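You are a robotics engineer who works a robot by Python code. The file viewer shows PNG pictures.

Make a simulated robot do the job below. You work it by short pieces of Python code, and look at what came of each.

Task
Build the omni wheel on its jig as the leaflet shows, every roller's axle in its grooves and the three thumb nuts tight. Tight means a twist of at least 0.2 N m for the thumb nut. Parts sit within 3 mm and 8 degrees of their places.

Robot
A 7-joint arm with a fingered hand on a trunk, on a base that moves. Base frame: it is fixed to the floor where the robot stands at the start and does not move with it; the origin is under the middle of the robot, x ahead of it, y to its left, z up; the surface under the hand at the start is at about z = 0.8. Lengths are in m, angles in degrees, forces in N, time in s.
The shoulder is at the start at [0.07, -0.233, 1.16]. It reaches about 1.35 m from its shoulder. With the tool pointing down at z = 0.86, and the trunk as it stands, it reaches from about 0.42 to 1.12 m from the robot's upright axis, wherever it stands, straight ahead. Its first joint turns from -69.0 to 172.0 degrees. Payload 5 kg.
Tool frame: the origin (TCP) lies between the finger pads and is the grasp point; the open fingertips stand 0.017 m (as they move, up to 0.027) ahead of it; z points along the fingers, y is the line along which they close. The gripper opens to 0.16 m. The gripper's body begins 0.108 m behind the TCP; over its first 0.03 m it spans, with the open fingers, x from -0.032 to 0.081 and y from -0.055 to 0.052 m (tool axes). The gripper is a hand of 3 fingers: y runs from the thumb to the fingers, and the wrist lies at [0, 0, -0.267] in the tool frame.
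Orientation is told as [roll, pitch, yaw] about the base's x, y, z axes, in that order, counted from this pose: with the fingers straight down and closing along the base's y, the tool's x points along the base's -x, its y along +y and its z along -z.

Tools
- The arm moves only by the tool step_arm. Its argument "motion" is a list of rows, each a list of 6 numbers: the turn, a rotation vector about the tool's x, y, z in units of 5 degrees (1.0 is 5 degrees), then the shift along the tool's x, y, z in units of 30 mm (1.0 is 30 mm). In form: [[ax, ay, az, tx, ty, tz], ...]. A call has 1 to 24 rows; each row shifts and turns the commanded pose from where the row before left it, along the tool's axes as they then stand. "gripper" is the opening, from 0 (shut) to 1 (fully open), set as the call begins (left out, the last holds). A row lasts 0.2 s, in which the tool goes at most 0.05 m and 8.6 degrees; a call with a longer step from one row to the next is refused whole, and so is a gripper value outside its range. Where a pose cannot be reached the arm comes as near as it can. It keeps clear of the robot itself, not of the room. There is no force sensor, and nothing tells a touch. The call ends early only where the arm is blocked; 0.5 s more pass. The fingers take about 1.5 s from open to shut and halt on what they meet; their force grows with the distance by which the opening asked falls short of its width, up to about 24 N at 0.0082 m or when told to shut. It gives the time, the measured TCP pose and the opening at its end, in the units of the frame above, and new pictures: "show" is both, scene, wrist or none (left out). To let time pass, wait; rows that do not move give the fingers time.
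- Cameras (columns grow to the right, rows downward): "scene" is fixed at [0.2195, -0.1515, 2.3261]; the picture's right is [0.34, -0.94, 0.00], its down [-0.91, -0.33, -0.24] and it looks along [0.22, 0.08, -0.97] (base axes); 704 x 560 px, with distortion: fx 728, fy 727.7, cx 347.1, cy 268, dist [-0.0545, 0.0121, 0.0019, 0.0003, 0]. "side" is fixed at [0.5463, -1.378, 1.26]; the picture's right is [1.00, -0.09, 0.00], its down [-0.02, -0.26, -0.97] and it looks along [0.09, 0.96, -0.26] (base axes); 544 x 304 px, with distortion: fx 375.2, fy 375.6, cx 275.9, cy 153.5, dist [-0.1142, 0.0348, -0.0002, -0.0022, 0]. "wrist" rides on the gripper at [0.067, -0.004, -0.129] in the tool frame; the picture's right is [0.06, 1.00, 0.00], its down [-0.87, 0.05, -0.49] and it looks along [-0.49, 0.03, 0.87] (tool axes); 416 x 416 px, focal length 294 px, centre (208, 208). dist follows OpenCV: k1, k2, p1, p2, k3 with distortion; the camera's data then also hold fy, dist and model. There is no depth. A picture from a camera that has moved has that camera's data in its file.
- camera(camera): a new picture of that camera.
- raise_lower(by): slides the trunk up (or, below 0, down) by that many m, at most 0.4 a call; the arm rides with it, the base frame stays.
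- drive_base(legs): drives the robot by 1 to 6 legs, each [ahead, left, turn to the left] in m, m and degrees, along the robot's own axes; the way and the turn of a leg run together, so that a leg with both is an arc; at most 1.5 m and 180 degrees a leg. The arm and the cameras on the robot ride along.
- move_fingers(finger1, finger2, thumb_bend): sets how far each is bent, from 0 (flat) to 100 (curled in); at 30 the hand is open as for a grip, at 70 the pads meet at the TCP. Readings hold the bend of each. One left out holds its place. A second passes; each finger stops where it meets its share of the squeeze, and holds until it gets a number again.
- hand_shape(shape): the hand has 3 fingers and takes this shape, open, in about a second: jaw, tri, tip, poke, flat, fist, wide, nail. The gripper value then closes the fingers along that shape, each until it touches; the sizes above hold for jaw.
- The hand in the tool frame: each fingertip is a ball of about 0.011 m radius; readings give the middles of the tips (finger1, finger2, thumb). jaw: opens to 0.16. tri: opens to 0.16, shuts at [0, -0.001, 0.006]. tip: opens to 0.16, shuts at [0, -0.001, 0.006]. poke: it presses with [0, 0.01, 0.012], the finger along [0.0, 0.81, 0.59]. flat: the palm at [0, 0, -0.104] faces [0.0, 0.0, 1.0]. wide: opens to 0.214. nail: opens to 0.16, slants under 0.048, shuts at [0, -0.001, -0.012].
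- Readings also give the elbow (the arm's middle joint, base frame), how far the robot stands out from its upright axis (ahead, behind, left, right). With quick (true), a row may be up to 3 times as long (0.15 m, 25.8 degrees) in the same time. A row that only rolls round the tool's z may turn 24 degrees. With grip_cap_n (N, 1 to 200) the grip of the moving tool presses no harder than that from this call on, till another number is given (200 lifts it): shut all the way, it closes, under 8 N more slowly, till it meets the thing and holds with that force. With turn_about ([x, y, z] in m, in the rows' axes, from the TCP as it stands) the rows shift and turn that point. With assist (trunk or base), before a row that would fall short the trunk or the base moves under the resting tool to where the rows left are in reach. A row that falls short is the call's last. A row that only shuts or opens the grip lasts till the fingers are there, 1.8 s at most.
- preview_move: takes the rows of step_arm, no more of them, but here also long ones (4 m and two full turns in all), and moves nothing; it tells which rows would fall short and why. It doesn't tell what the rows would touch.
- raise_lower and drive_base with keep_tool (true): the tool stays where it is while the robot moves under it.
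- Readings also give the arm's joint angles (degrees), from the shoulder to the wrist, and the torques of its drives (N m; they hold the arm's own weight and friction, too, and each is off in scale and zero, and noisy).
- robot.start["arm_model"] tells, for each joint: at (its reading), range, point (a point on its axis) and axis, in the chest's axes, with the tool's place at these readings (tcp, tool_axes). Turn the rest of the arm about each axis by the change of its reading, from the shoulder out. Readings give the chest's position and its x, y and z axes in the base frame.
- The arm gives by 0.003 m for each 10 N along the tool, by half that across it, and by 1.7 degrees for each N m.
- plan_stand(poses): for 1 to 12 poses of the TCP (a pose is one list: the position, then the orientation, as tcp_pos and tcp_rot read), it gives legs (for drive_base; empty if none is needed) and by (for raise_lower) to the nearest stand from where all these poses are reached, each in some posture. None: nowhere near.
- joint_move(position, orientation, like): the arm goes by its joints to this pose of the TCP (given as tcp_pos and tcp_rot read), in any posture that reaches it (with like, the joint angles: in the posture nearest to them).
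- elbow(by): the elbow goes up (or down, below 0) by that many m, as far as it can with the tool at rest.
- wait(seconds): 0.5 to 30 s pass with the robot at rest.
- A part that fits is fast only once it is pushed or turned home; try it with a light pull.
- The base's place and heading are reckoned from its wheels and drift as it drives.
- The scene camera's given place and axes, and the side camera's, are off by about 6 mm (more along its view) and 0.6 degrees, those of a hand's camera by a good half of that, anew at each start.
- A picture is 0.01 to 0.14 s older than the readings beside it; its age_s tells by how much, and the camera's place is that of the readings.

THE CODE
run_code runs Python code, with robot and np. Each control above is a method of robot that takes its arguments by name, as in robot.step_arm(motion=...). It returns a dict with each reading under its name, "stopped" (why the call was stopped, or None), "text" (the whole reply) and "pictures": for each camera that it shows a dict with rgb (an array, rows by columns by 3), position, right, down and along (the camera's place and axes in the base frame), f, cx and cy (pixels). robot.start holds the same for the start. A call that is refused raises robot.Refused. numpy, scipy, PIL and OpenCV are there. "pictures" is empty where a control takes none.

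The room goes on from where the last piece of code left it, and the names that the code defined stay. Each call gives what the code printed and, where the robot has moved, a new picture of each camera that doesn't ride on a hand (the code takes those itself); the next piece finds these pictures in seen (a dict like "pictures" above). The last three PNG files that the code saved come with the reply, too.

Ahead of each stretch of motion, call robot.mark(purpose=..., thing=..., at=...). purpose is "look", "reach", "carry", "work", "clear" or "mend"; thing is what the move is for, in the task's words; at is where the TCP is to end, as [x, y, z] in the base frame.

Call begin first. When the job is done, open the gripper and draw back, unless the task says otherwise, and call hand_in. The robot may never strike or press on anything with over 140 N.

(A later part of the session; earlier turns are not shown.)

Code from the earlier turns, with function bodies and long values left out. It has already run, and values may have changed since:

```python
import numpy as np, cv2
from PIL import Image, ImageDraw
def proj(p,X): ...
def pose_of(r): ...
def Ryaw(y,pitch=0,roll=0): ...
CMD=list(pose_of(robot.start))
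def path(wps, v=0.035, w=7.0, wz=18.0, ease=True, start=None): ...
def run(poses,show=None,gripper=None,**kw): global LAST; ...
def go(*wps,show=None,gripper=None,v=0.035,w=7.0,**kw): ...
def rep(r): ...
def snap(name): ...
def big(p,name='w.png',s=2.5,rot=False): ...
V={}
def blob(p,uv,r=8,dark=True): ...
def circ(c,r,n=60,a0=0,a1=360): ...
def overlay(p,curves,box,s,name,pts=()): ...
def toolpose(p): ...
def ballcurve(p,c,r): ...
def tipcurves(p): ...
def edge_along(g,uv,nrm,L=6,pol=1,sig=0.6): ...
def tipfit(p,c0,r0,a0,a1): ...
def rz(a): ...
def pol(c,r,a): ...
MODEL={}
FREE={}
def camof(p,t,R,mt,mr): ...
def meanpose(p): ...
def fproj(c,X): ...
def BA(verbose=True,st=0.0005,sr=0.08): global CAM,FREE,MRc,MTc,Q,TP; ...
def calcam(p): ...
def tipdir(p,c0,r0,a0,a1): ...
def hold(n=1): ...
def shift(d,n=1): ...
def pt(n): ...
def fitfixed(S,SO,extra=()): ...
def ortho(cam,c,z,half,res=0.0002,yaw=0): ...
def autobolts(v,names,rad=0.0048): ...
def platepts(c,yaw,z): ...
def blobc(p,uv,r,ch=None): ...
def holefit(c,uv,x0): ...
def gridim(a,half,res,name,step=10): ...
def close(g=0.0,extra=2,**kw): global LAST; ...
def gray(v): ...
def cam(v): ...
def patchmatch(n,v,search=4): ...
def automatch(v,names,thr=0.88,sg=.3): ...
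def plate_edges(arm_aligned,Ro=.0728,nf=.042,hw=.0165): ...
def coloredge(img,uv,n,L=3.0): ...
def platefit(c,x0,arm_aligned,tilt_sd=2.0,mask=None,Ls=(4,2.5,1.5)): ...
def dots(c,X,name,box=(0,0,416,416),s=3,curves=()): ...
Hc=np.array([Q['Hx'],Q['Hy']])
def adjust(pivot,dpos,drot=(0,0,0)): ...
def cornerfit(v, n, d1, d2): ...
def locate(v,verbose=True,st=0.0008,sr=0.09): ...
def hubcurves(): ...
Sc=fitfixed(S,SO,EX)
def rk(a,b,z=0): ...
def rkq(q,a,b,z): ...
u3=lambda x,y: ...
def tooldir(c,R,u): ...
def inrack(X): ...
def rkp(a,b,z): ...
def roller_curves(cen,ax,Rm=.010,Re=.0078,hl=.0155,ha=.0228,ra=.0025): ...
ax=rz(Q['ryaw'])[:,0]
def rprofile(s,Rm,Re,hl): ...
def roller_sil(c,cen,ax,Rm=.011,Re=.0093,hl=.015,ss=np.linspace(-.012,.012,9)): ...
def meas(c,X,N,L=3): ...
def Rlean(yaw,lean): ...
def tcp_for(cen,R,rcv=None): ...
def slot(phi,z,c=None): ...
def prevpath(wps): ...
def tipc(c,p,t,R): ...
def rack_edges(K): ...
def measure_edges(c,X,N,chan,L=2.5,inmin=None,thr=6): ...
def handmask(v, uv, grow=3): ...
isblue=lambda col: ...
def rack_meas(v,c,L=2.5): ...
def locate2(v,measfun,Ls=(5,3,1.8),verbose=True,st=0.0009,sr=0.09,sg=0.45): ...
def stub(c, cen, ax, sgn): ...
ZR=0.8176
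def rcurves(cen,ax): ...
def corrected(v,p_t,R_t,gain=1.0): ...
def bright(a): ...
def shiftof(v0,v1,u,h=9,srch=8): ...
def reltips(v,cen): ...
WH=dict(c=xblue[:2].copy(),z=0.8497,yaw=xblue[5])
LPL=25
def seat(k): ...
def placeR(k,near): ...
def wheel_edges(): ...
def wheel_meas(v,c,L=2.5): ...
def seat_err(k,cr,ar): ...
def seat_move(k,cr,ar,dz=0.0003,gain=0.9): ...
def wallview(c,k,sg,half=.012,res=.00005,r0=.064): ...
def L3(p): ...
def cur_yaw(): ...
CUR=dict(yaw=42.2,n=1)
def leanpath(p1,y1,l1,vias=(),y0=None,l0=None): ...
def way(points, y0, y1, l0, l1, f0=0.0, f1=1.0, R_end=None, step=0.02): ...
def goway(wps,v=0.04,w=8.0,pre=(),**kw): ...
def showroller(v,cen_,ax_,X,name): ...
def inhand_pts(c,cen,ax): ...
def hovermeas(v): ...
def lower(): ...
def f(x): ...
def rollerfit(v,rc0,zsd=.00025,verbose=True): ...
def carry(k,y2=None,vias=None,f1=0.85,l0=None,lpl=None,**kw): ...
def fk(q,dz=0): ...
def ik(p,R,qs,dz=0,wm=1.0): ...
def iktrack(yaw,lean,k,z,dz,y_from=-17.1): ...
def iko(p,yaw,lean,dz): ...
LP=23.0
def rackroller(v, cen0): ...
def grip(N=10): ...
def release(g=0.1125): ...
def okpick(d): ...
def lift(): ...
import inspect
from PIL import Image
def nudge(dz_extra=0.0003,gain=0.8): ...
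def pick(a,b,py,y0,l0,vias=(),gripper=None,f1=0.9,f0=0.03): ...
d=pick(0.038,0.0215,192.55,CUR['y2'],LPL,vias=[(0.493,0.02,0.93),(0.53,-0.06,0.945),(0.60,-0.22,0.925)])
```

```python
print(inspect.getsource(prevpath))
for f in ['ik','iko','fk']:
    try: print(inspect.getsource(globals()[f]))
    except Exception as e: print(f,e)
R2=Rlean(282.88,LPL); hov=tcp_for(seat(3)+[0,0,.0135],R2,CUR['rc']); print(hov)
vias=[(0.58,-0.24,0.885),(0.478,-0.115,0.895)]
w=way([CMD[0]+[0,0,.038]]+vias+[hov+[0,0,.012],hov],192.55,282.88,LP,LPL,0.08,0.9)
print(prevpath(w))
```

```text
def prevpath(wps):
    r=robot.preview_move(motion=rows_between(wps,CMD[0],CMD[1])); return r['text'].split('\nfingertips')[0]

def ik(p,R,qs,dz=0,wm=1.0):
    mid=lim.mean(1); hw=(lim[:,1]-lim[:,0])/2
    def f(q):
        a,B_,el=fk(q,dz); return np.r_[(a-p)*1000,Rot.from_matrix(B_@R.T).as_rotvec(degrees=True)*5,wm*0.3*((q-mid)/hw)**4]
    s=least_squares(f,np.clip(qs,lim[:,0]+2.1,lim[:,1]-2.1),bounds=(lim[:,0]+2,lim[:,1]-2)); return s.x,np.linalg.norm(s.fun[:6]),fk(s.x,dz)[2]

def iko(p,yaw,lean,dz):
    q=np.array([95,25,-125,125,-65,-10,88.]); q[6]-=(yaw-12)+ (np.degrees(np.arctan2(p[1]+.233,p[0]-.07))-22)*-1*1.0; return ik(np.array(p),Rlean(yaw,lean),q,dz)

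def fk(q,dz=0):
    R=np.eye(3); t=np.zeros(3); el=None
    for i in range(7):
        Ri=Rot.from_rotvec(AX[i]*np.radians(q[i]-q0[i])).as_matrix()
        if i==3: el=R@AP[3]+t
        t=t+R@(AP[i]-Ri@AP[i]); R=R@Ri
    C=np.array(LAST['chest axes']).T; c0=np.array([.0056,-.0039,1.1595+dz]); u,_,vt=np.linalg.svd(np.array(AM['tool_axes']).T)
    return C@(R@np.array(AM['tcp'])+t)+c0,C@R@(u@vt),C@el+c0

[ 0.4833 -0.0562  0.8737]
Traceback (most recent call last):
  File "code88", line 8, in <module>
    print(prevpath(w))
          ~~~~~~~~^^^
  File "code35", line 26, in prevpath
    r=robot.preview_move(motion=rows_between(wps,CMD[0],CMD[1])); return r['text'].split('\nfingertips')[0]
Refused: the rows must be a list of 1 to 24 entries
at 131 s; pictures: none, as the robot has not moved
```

```python
pw=path(w,v=0.036,w=8.0); print(len(pw)); print(prevpath(pw))
```

```text
14
every row is in reach
at 131 s; pictures: scene, side
```

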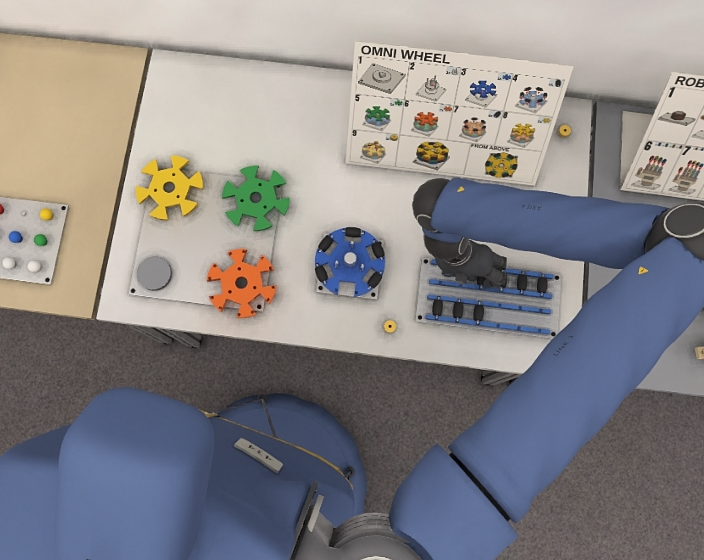

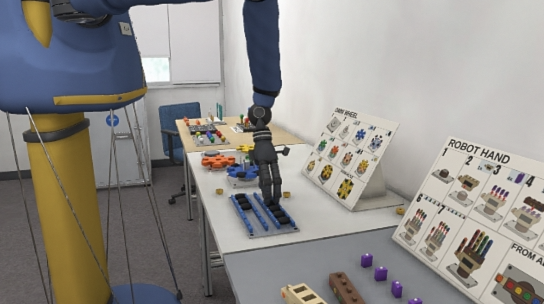

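```python
ok=lift(); print(ok)
if ok: e=carry(3,y2=282.88,vias=vias,f1=0.9)
```

```text
t 132.7 tcp [0.6208, -0.3057, 0.8386] [23.2, 0.2, -167.7] err mm [ 0.2 -0.4 -0. ] w 0.0119 bend [67.0, 67.0, 67.0]
  tips [[0.0154, 0.0166, 0.006], [-0.0152, 0.0172, 0.0059], [0.0007, -0.018, 0.0054]]
  q [95.2, 29.4, -134.4, 114.2, -72.0, -20.3, -107.2] tau [30.91, -0.8, 9.64, 4.37, -0.88, -0.14, -0.1]
r6g edges 91 med px 0.18 tcp [ 0.6212 -0.3052  0.8381] vs cmd [ 0.61  0.04 -0.57] sd [0.12 0.14 0.17] rot [-0.16 -0.14 -0.15]
  roller in hand [-0.55  0.9  15.13] yaw,tilt,ds,db [ 0.25  0.01  0.33 -0.04] res [0.5, 0.2, -0.2, 1.0, 0.1, -0.2, 0.1, -0.2]
  tips closed by mm -0.2
True
t 136.1 tcp [0.4827, -0.0587, 0.8728] [24.9, 0.0, -77.0] err mm [-0.9 -2.3 -1. ] w 0.0118 bend [67.0, 67.0, 67.0]
  tips [[0.0154, 0.0166, 0.006], [-0.0152, 0.0172, 0.0059], [0.0007, -0.018, 0.0054]]
  q [91.1, 14.1, -132.6, 137.5, -66.0, -53.3, -163.0] tau [27.89, -0.59, 8.53, 8.78, -0.18, -0.77, 0.2]
r6d edges 80 med px 0.19 tcp [ 0.4823 -0.0574  0.8746] vs cmd [-1.35 -1.03  0.81] sd [0.17 0.15 0.24] rot [-0.01  0.02 -0.14]
  roller in hand [-0.68  0.94 15.14] yaw,tilt,ds,db [ 0.06 -0.07  0.43 -0.02] res [None, -0.5, 0.4, -0.2, -0.1, 0.1, 0.0, 0.3]
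  radial,along,up,yaw,tilt [ 1.52  0.85 14.31 -0.22  0.04]
at 136 s; pictures: scene, side, a.png, b.png
```

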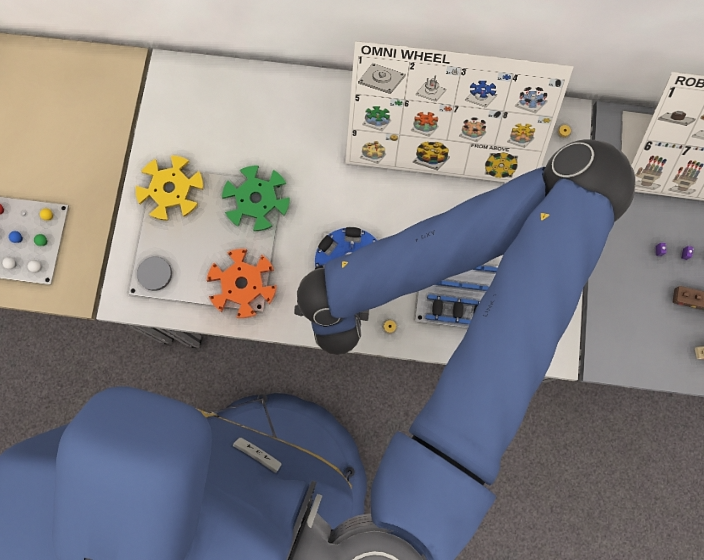

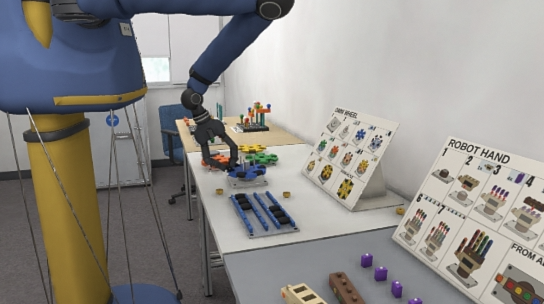

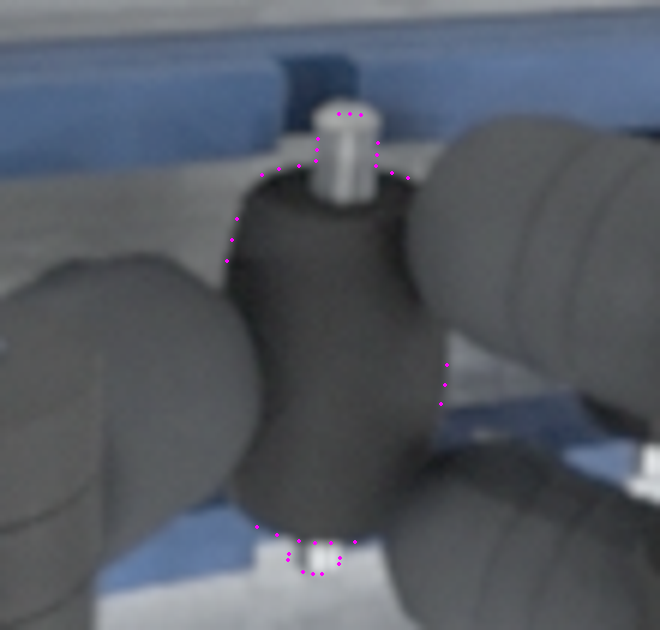

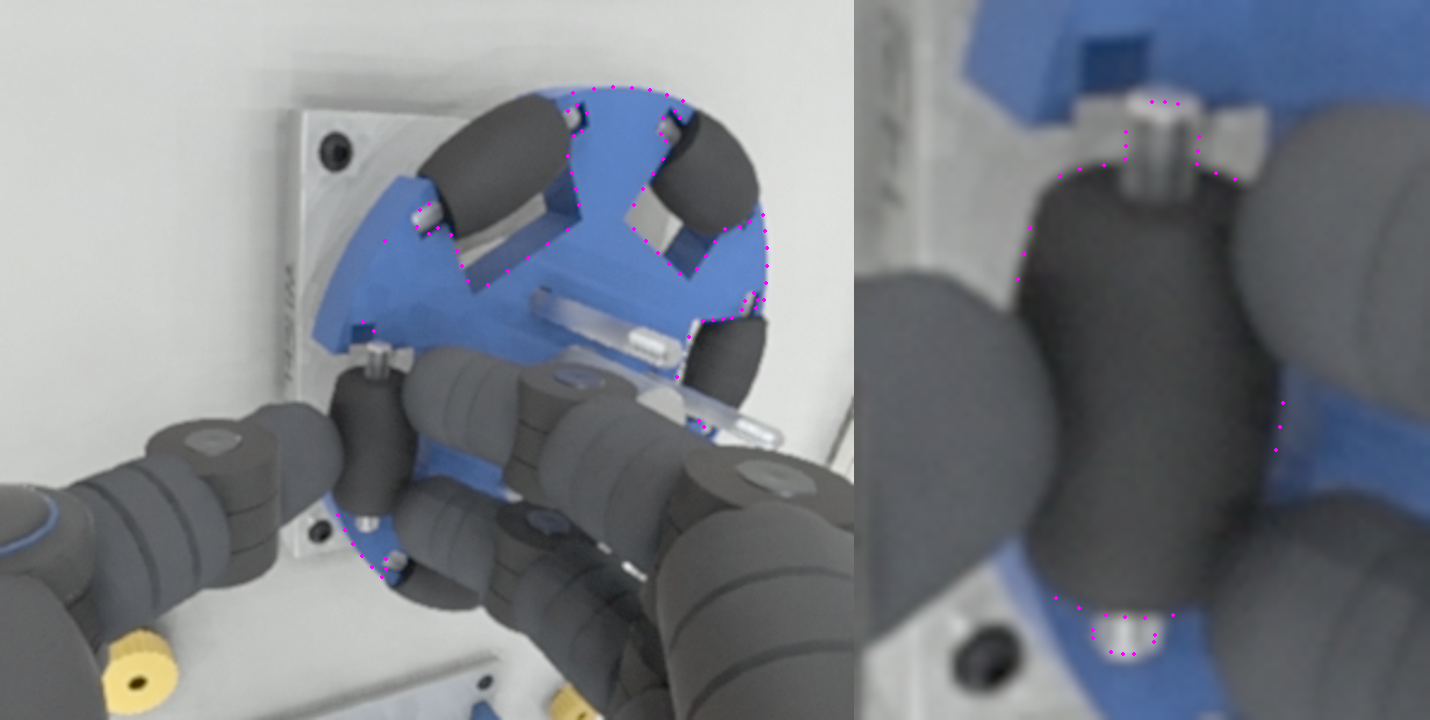

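```python
def lower(gain=0.6):
    k=CUR['k']; q,Rq,h=seat_move(k,CUR['cr'],CUR['ar'],dz=-0.0001,gain=gain)
    r=run([(q+[0,0,d],Rq) for d in (h-.002,.007,.0035,.001,0)]); rep(r); v=CUR['name']+'e'; snap(v)
    c,X=locate2(v,wheel_meas); t,R=TP[v]; e=np.round(seat_err(k,t+R@CUR['rin'],R[:,0]),2)[:3]; print('  by hand pose: radial,along,up',e)
    c=dict(c); c['rgb']=bright(c['rgb']); dots(c,X,'c.png',(160,120,270,235),8); return e
e=lower(0.65)
```

```text
t 137.3 tcp [0.4837, -0.0552, 0.862] [25.1, 0.1, -77.1] err mm [-0.8  0.5  2.6] w 0.0118 bend [67.0, 67.0, 67.0]
  tips [[0.0154, 0.0166, 0.006], [-0.0152, 0.0172, 0.0059], [0.0007, -0.018, 0.0054]]
  q [89.6, 14.7, -132.7, 136.2, -64.8, -54.3, -165.3] tau [26.87, 0.85, 7.46, 8.06, -0.17, -0.06, 0.02]
r6e edges 71 med px 0.22 tcp [ 0.4839 -0.0555  0.8615] vs cmd [-0.61  0.14  2.04] sd [0.21 0.1  0.26] rot [ 0.1  -0.01  0.03]
  by hand pose: radial,along,up [-0.46 -0.73  1.14]
at 137 s; pictures: scene, side, c.png
```

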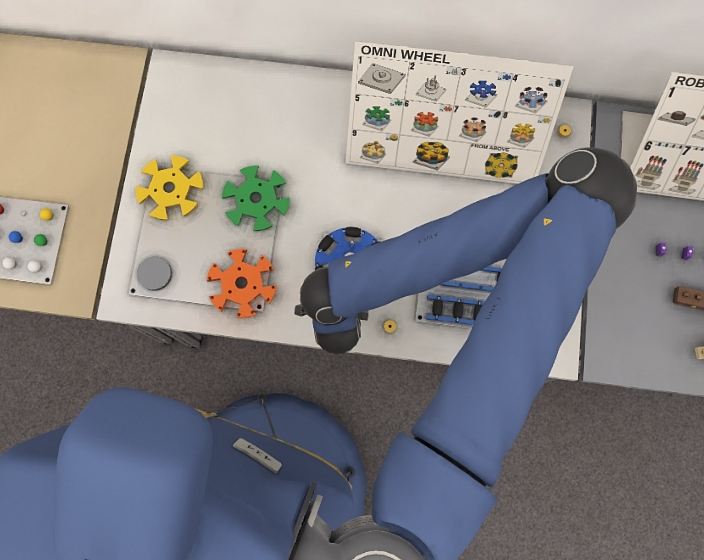

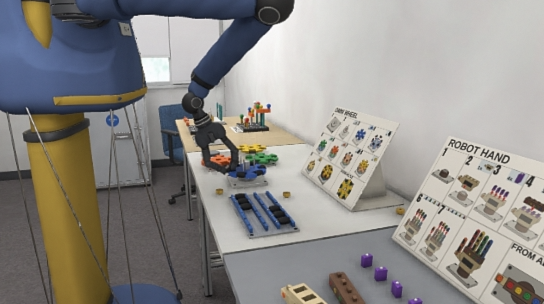

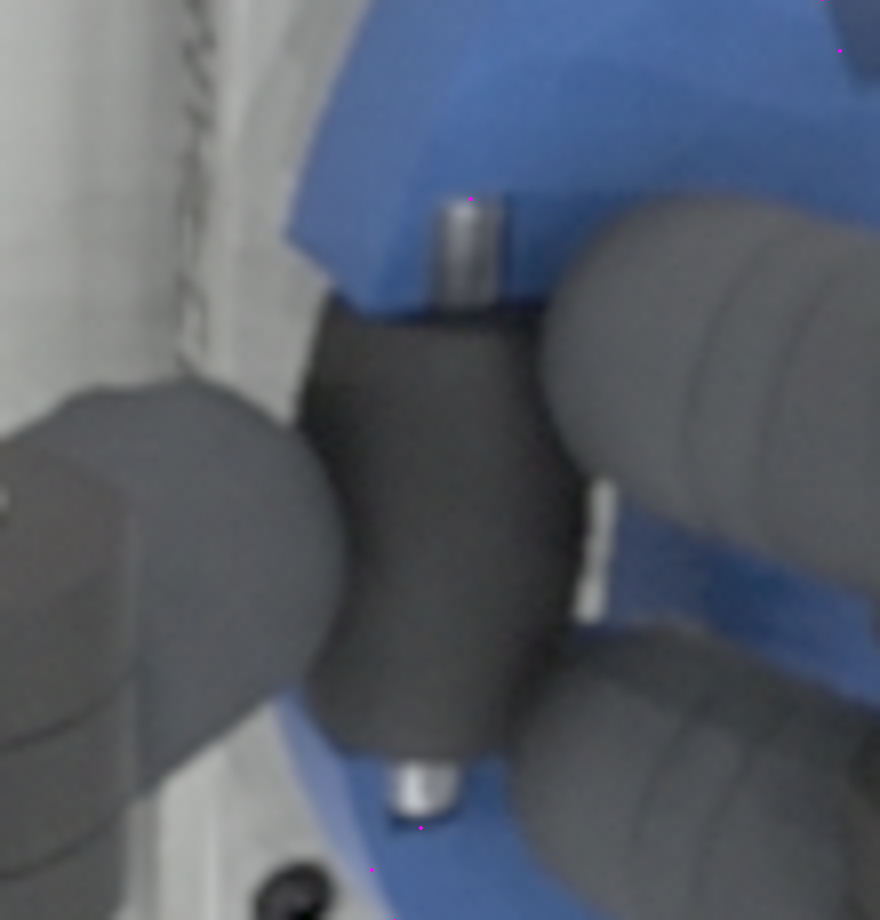

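```python
release()
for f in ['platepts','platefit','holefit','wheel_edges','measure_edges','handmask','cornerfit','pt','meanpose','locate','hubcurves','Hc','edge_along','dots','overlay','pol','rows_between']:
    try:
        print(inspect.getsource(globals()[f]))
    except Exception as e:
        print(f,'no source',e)
print(Q); print(WH); print(sorted(FREE) if not isinstance(FREE,dict) else FREE)
```

```text
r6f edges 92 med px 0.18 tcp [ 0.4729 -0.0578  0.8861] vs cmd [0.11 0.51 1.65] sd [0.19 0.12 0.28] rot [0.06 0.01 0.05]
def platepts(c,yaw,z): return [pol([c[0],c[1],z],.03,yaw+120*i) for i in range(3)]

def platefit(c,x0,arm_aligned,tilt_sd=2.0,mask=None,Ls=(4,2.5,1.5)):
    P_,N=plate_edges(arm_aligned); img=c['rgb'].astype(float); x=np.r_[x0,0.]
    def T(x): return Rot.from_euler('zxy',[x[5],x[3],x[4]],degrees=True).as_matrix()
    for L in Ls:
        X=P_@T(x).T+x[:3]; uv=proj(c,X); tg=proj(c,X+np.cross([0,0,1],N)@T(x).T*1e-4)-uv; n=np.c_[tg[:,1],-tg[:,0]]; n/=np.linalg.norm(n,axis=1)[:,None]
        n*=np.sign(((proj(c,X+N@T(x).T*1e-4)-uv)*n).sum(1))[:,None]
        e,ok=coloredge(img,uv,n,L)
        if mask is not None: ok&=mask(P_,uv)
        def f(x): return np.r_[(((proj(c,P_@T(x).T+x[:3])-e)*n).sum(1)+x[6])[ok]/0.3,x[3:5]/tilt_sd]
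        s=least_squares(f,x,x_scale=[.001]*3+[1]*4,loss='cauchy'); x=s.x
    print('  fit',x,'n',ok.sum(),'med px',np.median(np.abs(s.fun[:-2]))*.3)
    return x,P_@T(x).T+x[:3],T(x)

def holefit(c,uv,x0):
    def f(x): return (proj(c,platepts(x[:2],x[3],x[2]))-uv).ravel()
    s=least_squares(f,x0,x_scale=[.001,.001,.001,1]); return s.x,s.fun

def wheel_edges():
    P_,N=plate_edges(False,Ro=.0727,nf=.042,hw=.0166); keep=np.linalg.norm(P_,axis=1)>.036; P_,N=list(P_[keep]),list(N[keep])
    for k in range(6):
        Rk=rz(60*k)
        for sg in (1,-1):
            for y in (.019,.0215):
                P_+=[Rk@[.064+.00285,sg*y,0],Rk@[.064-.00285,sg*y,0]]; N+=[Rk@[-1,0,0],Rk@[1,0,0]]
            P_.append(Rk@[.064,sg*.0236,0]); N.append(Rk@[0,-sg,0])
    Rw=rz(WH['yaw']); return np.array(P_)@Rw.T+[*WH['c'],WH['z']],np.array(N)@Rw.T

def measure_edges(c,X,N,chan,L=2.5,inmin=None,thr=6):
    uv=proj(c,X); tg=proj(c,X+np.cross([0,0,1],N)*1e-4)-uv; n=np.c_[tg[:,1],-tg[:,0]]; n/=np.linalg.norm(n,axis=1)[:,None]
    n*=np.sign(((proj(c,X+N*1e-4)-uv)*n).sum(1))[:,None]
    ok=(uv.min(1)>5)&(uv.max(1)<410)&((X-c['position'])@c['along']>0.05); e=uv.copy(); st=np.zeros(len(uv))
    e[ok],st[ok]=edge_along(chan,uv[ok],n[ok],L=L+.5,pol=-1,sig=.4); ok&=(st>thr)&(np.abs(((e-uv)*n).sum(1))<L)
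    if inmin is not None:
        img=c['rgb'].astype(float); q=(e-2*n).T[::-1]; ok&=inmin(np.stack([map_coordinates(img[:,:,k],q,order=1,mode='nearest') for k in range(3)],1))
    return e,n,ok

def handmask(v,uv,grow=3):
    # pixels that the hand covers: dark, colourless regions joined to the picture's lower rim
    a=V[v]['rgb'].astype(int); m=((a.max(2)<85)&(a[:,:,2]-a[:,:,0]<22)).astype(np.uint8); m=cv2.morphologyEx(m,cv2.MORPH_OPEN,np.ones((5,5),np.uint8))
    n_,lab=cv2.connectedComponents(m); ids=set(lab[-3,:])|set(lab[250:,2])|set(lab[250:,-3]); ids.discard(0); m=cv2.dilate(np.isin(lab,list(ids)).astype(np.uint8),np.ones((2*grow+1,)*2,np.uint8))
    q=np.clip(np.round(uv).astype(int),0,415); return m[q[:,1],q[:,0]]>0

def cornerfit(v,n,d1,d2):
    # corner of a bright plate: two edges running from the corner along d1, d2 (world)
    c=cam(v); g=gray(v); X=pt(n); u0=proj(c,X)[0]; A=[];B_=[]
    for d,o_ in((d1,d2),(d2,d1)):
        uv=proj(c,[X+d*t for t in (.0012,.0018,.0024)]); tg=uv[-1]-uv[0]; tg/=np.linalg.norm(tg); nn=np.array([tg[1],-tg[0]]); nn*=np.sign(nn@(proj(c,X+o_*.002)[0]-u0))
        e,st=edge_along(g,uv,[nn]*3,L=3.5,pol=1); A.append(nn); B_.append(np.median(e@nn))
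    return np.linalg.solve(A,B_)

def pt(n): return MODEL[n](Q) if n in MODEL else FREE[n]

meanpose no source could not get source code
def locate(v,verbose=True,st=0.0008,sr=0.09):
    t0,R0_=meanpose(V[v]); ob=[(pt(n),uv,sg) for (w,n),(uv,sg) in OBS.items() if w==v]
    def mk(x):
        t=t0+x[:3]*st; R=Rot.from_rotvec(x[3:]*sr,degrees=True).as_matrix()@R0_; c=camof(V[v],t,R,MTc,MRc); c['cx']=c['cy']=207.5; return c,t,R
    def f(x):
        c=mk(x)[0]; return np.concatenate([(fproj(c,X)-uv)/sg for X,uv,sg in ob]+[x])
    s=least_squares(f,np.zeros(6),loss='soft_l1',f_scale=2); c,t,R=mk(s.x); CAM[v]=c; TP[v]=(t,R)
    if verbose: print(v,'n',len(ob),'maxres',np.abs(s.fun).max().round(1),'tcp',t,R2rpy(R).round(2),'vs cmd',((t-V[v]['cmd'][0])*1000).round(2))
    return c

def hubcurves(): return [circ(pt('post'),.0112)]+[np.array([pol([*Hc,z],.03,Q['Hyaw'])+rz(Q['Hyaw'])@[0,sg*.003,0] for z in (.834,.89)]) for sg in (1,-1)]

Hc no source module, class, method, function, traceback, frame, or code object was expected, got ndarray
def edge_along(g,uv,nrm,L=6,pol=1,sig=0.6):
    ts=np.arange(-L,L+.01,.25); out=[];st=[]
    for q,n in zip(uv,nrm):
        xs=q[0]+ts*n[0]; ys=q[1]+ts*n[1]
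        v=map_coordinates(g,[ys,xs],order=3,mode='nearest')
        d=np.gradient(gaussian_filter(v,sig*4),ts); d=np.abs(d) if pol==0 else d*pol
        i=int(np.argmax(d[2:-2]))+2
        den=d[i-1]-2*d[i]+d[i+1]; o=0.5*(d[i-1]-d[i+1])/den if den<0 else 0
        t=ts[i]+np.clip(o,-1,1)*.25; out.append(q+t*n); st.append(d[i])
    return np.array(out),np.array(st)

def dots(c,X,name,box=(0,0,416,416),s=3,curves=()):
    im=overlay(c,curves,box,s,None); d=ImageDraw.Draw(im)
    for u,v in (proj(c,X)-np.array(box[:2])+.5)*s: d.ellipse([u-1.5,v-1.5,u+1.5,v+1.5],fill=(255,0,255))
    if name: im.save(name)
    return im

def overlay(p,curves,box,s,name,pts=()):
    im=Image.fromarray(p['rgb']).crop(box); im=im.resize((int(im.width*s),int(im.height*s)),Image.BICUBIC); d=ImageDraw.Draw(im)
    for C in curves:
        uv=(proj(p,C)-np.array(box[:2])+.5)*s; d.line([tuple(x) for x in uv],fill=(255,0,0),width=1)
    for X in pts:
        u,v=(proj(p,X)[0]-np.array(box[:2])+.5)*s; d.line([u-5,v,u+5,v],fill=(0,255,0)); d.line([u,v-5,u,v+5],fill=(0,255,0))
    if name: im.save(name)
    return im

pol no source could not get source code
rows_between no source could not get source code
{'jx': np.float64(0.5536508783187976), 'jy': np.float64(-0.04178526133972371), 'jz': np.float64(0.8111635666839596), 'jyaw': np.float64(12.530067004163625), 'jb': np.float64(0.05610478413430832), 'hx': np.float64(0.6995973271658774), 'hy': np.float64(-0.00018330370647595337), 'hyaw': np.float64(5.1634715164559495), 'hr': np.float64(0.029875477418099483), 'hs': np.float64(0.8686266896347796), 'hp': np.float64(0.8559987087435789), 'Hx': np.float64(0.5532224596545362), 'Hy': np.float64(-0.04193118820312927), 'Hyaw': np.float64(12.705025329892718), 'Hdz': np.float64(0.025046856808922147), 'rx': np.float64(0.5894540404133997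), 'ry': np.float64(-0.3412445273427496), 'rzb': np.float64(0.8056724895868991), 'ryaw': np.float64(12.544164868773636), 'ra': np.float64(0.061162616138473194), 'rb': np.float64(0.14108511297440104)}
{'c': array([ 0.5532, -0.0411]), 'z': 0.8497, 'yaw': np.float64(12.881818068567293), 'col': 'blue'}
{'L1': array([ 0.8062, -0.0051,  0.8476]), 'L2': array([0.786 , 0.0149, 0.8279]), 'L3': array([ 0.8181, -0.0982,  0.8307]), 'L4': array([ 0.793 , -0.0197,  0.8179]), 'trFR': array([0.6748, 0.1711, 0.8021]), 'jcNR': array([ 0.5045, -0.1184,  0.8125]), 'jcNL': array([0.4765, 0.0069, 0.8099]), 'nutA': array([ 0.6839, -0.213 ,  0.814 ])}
at 139 s; pictures: scene, side, c.png
```

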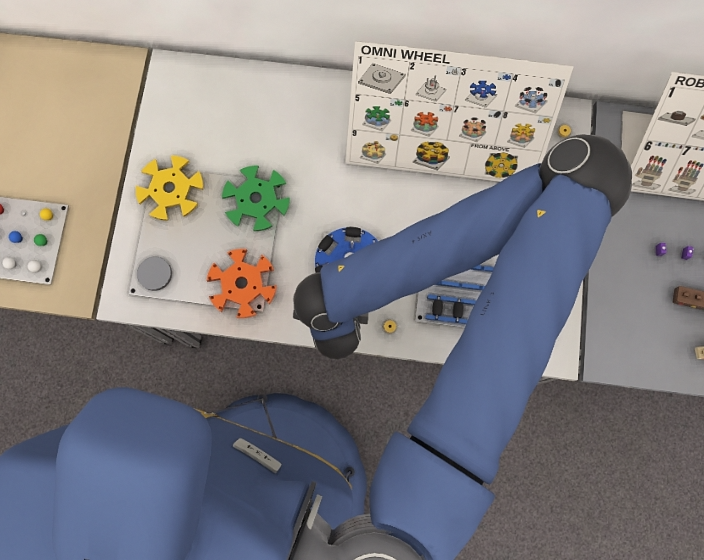

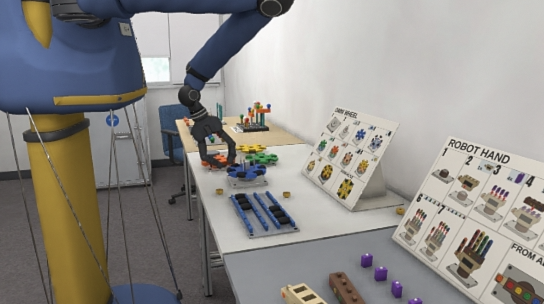

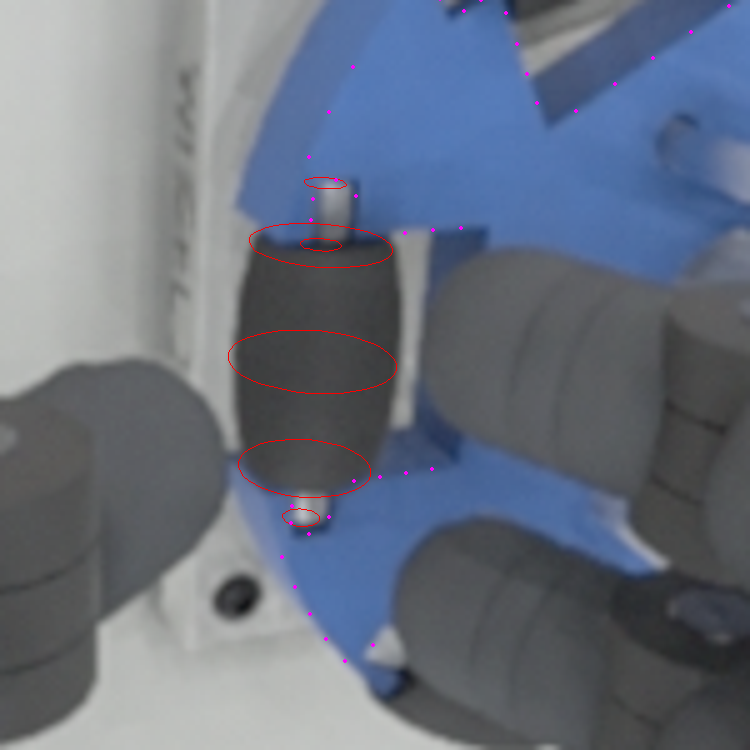

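```python
print([(k,np.round(V[k]['tcp_pos'],3).tolist(),np.round(V[k]['tcp_rot'][2]).item(),round(V[k].get('grip_width',0),4)) for k in V if not k.startswith('r')])
print(MODEL.keys())
```

```text
[('start', [0.684, -0.124, 1.075], 0.0, 0.1594), ('jig1', [0.574, -0.022, 0.93], 12.0, 0.1595), ('hub1', [0.697, 0.003, 0.887], 6.0, 0.0959), ('hub2', [0.701, 0.001, 0.817], 5.0, 0.0973), ('hub3', [0.701, 0.001, 0.817], 5.0, 0.0844), ('hub4', [0.701, 0.001, 0.817], 5.0, 0.0844), ('hub5', [0.699, 0.0, 0.818], 5.0, 0.0717), ('hub6', [0.701, 0.0, 0.839], 5.0, 0.067), ('hub7', [0.553, -0.041, 0.853], 12.0, 0.067), ('hub8', [0.553, -0.041, 0.842], 13.0, 0.067), ('hub9', [0.553, -0.04, 0.924], 13.0, 0.1599), ('blue1', [0.395, 0.344, 0.888], 29.0, 0.1599), ('blue2', [0.393, 0.343, 0.831], 29.0, 0.1599), ('blue3', [0.394, 0.344, 0.833], 29.0, 0.139), ('blue4', [0.55, -0.044, 0.911], 13.0, 0.1388), ('blue5', [0.554, -0.041, 0.907], 13.0, 0.1388), ('blue6', [0.551, -0.042, 0.896], 13.0, 0.1388), ('blue7', [0.551, -0.04, 0.847], 13.0, 0.1384), ('blue8', [0.551, -0.041, 0.924], 13.0, 0.1599), ('tip0', [0.551, -0.041, 0.924], 13.0, 0.1599)]
dict_keys(['jFR', 'jFL', 'jNL', 'jNR', 'h0s0', 'h0s1', 'h0s2', 'h0p', 's0', 's1', 's2', 'post', 'rkFR', 'rkFL', 'rkNL', 'rkNR'])
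at 139 s; pictures: none, as the robot has not moved
```

```python
ims=[np.array(Image.fromarray(V[k]['rgb']).resize((624,624),Image.BICUBIC)) for k in ('blue1','blue5','blue7')]
Image.fromarray(np.hstack(ims)).save('b.png')
# synthetic view at yaw 192.7
def synth(p,R,objs,name,s=2):
    c=camof(V['blue5'],np.array(p),R,MTc,MRc); c['cx']=c['cy']=207.5
    im=Image.new('RGB',(416*s,416*s),(220,220,220)); d=ImageDraw.Draw(im)
    for poly,col in objs: d.polygon([tuple(x) for x in (proj(c,poly)+.5)*s],fill=col,outline=(0,0,0))
    if name: im.save(name)
    return im
def platepoly(c,z,notch0):
    P=[]
    for k in range(6):
        Rk=rz(notch0+60*k)
        P+=[Rk@[.0708,-.0165,0],Rk@[.042,-.0165,0],Rk@[.042,.0165,0],Rk@[.0708,.0165,0]]+[Rk@pol([0,0,0],.0727,a) for a in (20,30,40)]
    return np.array(P)+[c[0],c[1],z]
jig=np.array([rz(Q['jyaw'])@[a*.064,b*.064,0] for a,b in ((1,1),(1,-1),(-1,-1),(-1,1))])+[Q['jx'],Q['jy'],.811]
rol=lambda k:np.array([seat(k)+rz(WH['yaw']+60*k)@[a*.010,b*.015,.003] for a,b in ((1,1),(1,-1),(-1,-1),(-1,1))])
objs=[(jig,(170,170,170)),(platepoly(Hc,.8497,12.9),(60,90,200))]+[(rol(k),(50,50,50)) for k in range(6)]+[(circ(pt('nutA'),.013),(230,200,60)),(circ(np.array([.457,-.165,.8136]),.013),(230,200,60))]
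a=synth([.553,-.042,.910],Ryaw(192.7),objs+[(platepoly(Hc,.909,12.7),(40,160,70))],None)
b=synth([.553,-.042,.917],Ryaw(162.7),objs+[(platepoly(Hc,.859,12.9),(40,160,70)),(platepoly(Hc,.914,42.7),(230,100,40))],None)
Image.fromarray(np.hstack([np.array(a),np.array(b)])).save('c.png')
```

```text
at 139 s; pictures: b.png, c.png
```

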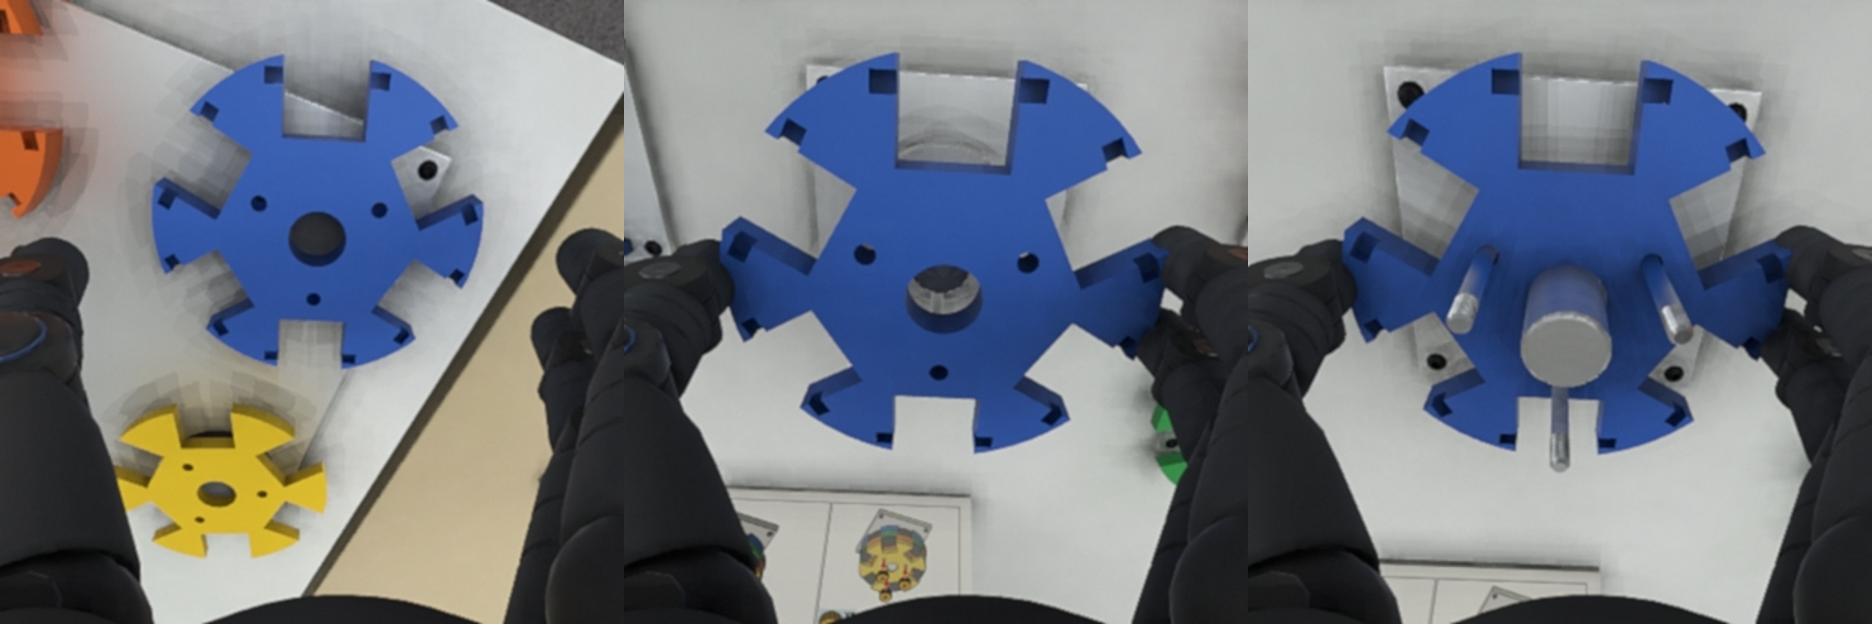

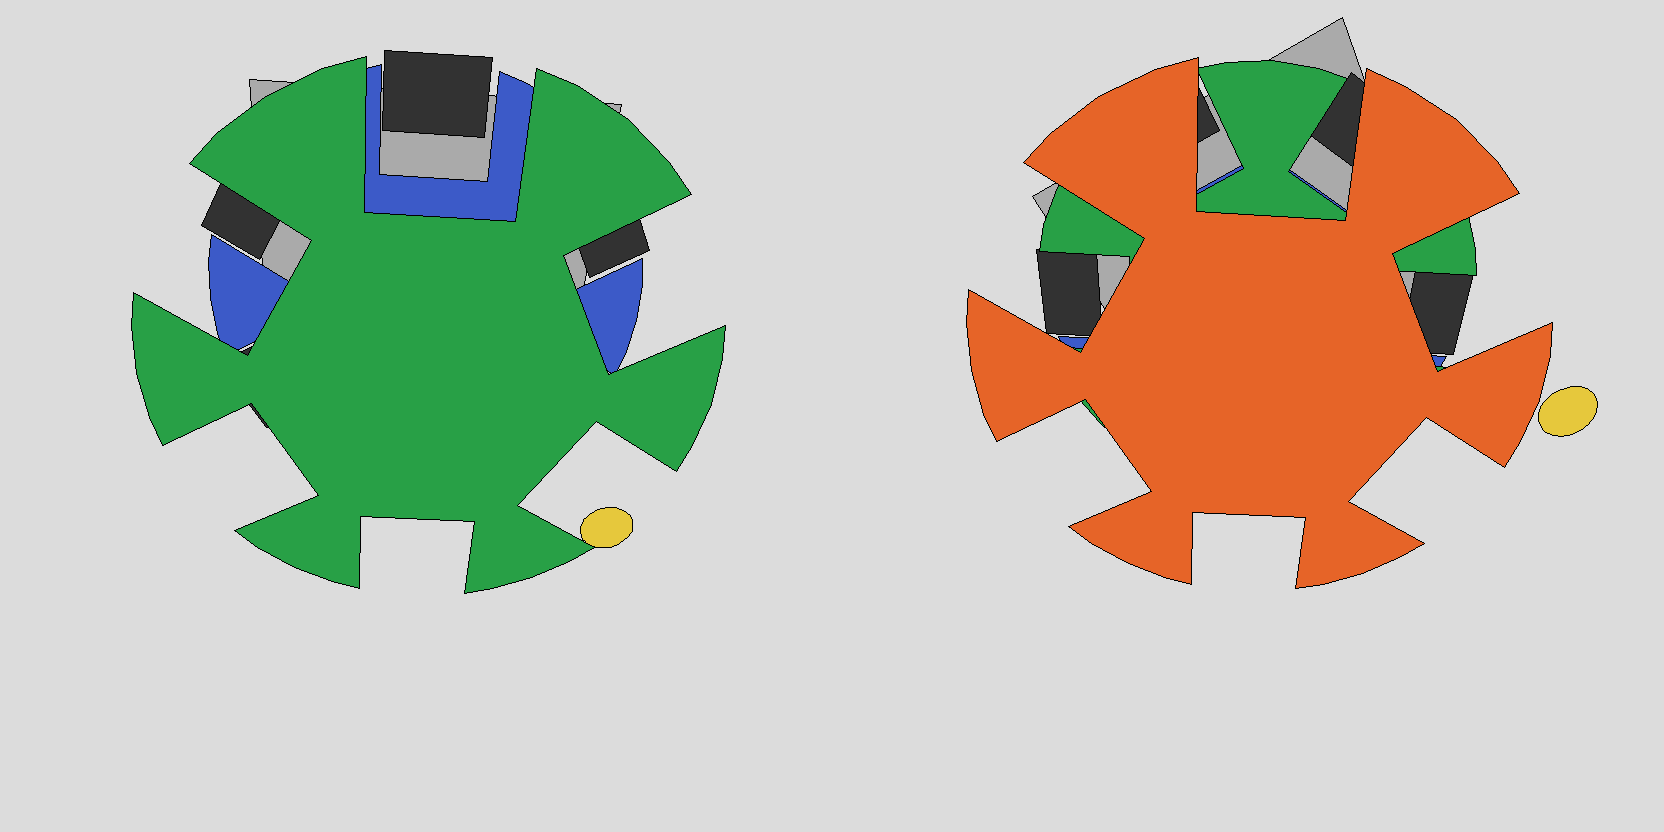

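```python
for k in ('blue8','tip0','blue3','blue7','hub6','hub2'): print(k,V[k]['fingertips'])
Image.fromarray(np.hstack([V['blue8']['rgb'],V['tip0']['rgb'],V['blue3']['rgb']])).resize((1872,624),Image.BICUBIC).save('b.png')
Sc2=dict(Sc); Sc2['rgb']=seen['scene']['rgb']
xg,Xg,Tg=platefit(Sc2,[0.6215,0.199,0.8285,0,0,3.6],False,tilt_sd=.2,Ls=(2,1.5))
xo,Xo,To=platefit(Sc2,[0.4375,0.1585,0.834,0,0,29.6],True,tilt_sd=.2,Ls=(2,1.5))
dots(Sc2,np.r_[Xg,Xo],'c.png',(120,140,310,330),5)
print(robot.start['text'][:200] if 'text' in robot.start else '')
```

```text
blue8 [[0.0154, 0.0898, 0.0076], [-0.0151, 0.0906, 0.007], [0.0001, -0.0923, 0.005]]
tip0 [[0.0154, 0.0898, 0.0076], [-0.0151, 0.0906, 0.007], [0.0001, -0.0923, 0.005]]
blue3 [[0.0144, 0.0781, 0.0073], [-0.0149, 0.0789, 0.0071], [-0.0004, -0.0808, 0.0049]]
blue7 [[0.0144, 0.0781, 0.0073], [-0.0149, 0.0789, 0.0071], [-0.0001, -0.0822, 0.0051]]
hub6 [[0.0144, 0.0432, 0.0058], [-0.0144, 0.0427, 0.0062], [0.0, -0.0461, 0.0049]]
hub2 [[0.015, 0.0596, 0.0062], [-0.0148, 0.0606, 0.0059], [0.0003, -0.0617, 0.005]]
  fit [0.6193 0.1961 0.8417 0.0003 1.1416 3.6306 0.0049] n 180 med px 0.1602309239414264
  fit [ 0.4364  0.1564  0.8412  0.0398  0.0258 29.5156 -0.0187] n 180 med px 0.11723383112637015
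time_s: 0.0
tcp_pos: [0.6835, -0.1238, 1.0748]
tcp_rot: [-0.1, 0.0, 0.0]
grip_width: 0.1594
shape: jaw
bend: [30.0, 30.0, 30.0]
fingertips: [[0.0148, 0.0906, 0.0073], [-0.0151, 0.0892, 0.0067], [0.000
at 139 s; pictures: b.png, c.png
```

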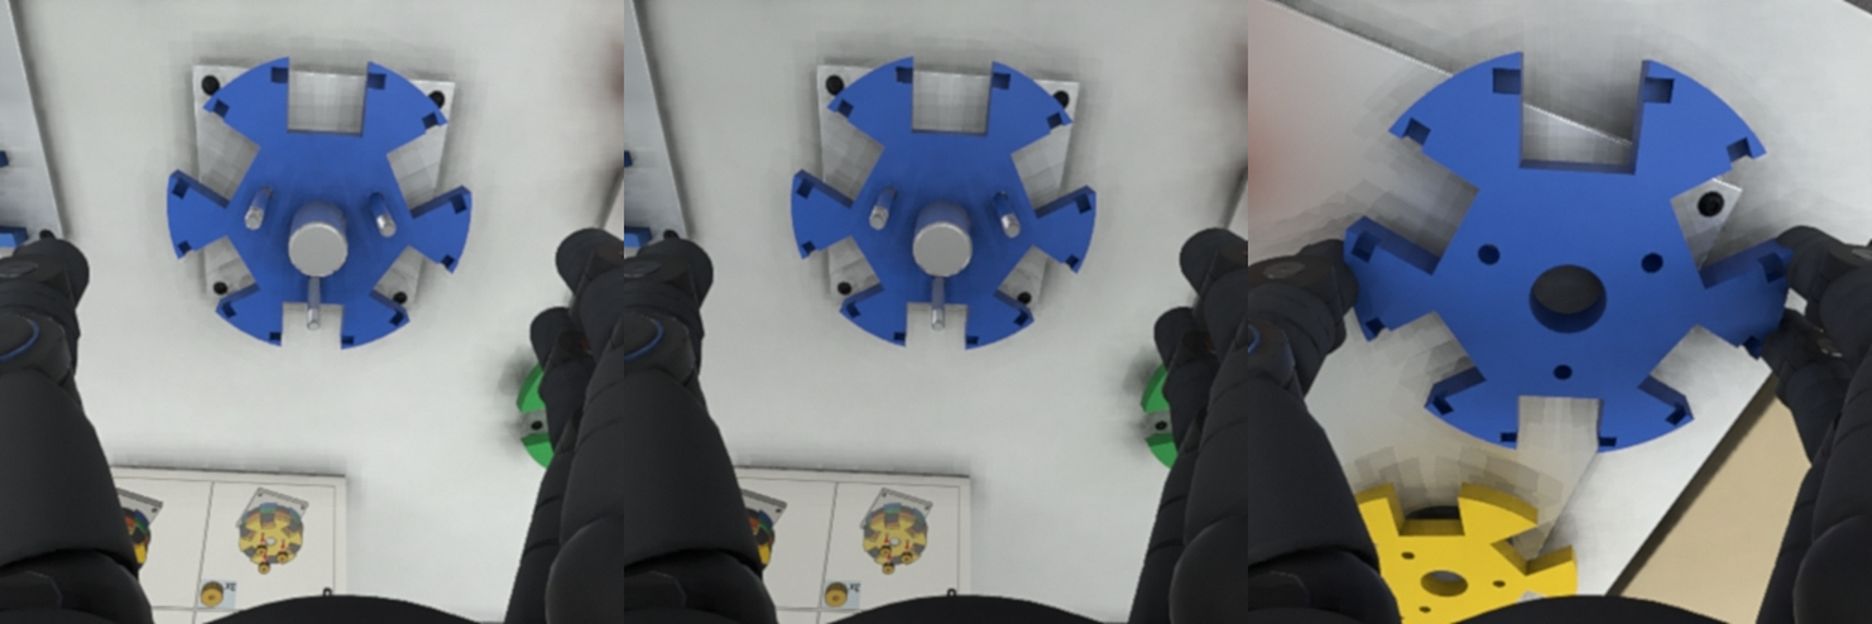

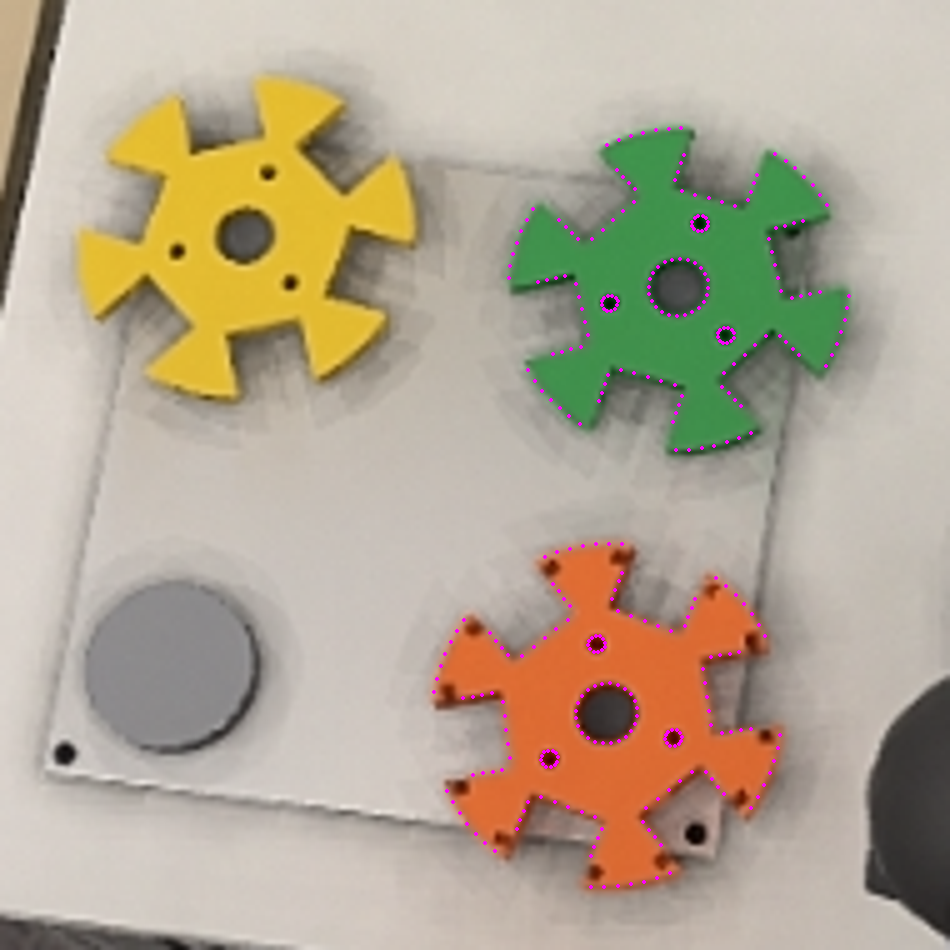

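```python
G0=np.array([0.6213,0.1987,0.8295])
robot.mark(purpose='reach',thing='green plate',at=L3(G0))
w=way([(0.474,-0.052,0.945),(0.57,0.11,0.945),G0+[0,0,.085],G0+[0,0,.052]],282.88,183.6,LPL,0,0.02,0.85)
pw=path(w,v=0.04,w=8.0); print(len(pw),prevpath(pw))
r=goway(w,gripper=1.0,grip_cap_n=200); rep(r)
snap('gr1'); locate('gr1')
xg,Xg,Tg=platefit(CAM['gr1'],[0.6215,0.199,0.8285,0,0,3.6],False,tilt_sd=.3,Ls=(6,4,2.5,1.5))
dots(CAM['gr1'],Xg,'c.png',(0,0,416,416),2.4)
```

```text
16 every row is in reach
t 143.1 tcp [0.6227, 0.1974, 0.8799] [0.0, 0.3, -176.5] err mm [ 1.4 -1.3 -1.6] w 0.1592 bend [30.0, 30.0, 30.0]
  tips [[0.0155, 0.0911, 0.0059], [-0.0149, 0.0906, 0.0058], [0.0002, -0.0924, 0.0051]]
  q [88.4, -0.9, -113.6, 94.9, -66.9, -4.0, -88.0] tau [34.4, -0.24, 13.68, 2.89, 0.11, 0.06, -0.02]
gr1 n 0 maxres 0.0 tcp [0.622  0.1977 0.8805] [   0.08    0.28 -176.51] vs cmd [ 0.69 -0.95 -0.99]
  fit [ 0.6225  0.1986  0.8285  0.1482 -0.065   3.4756 -0.0052] n 180 med px 0.18732283535971303
at 143 s; pictures: scene, side, c.png
```

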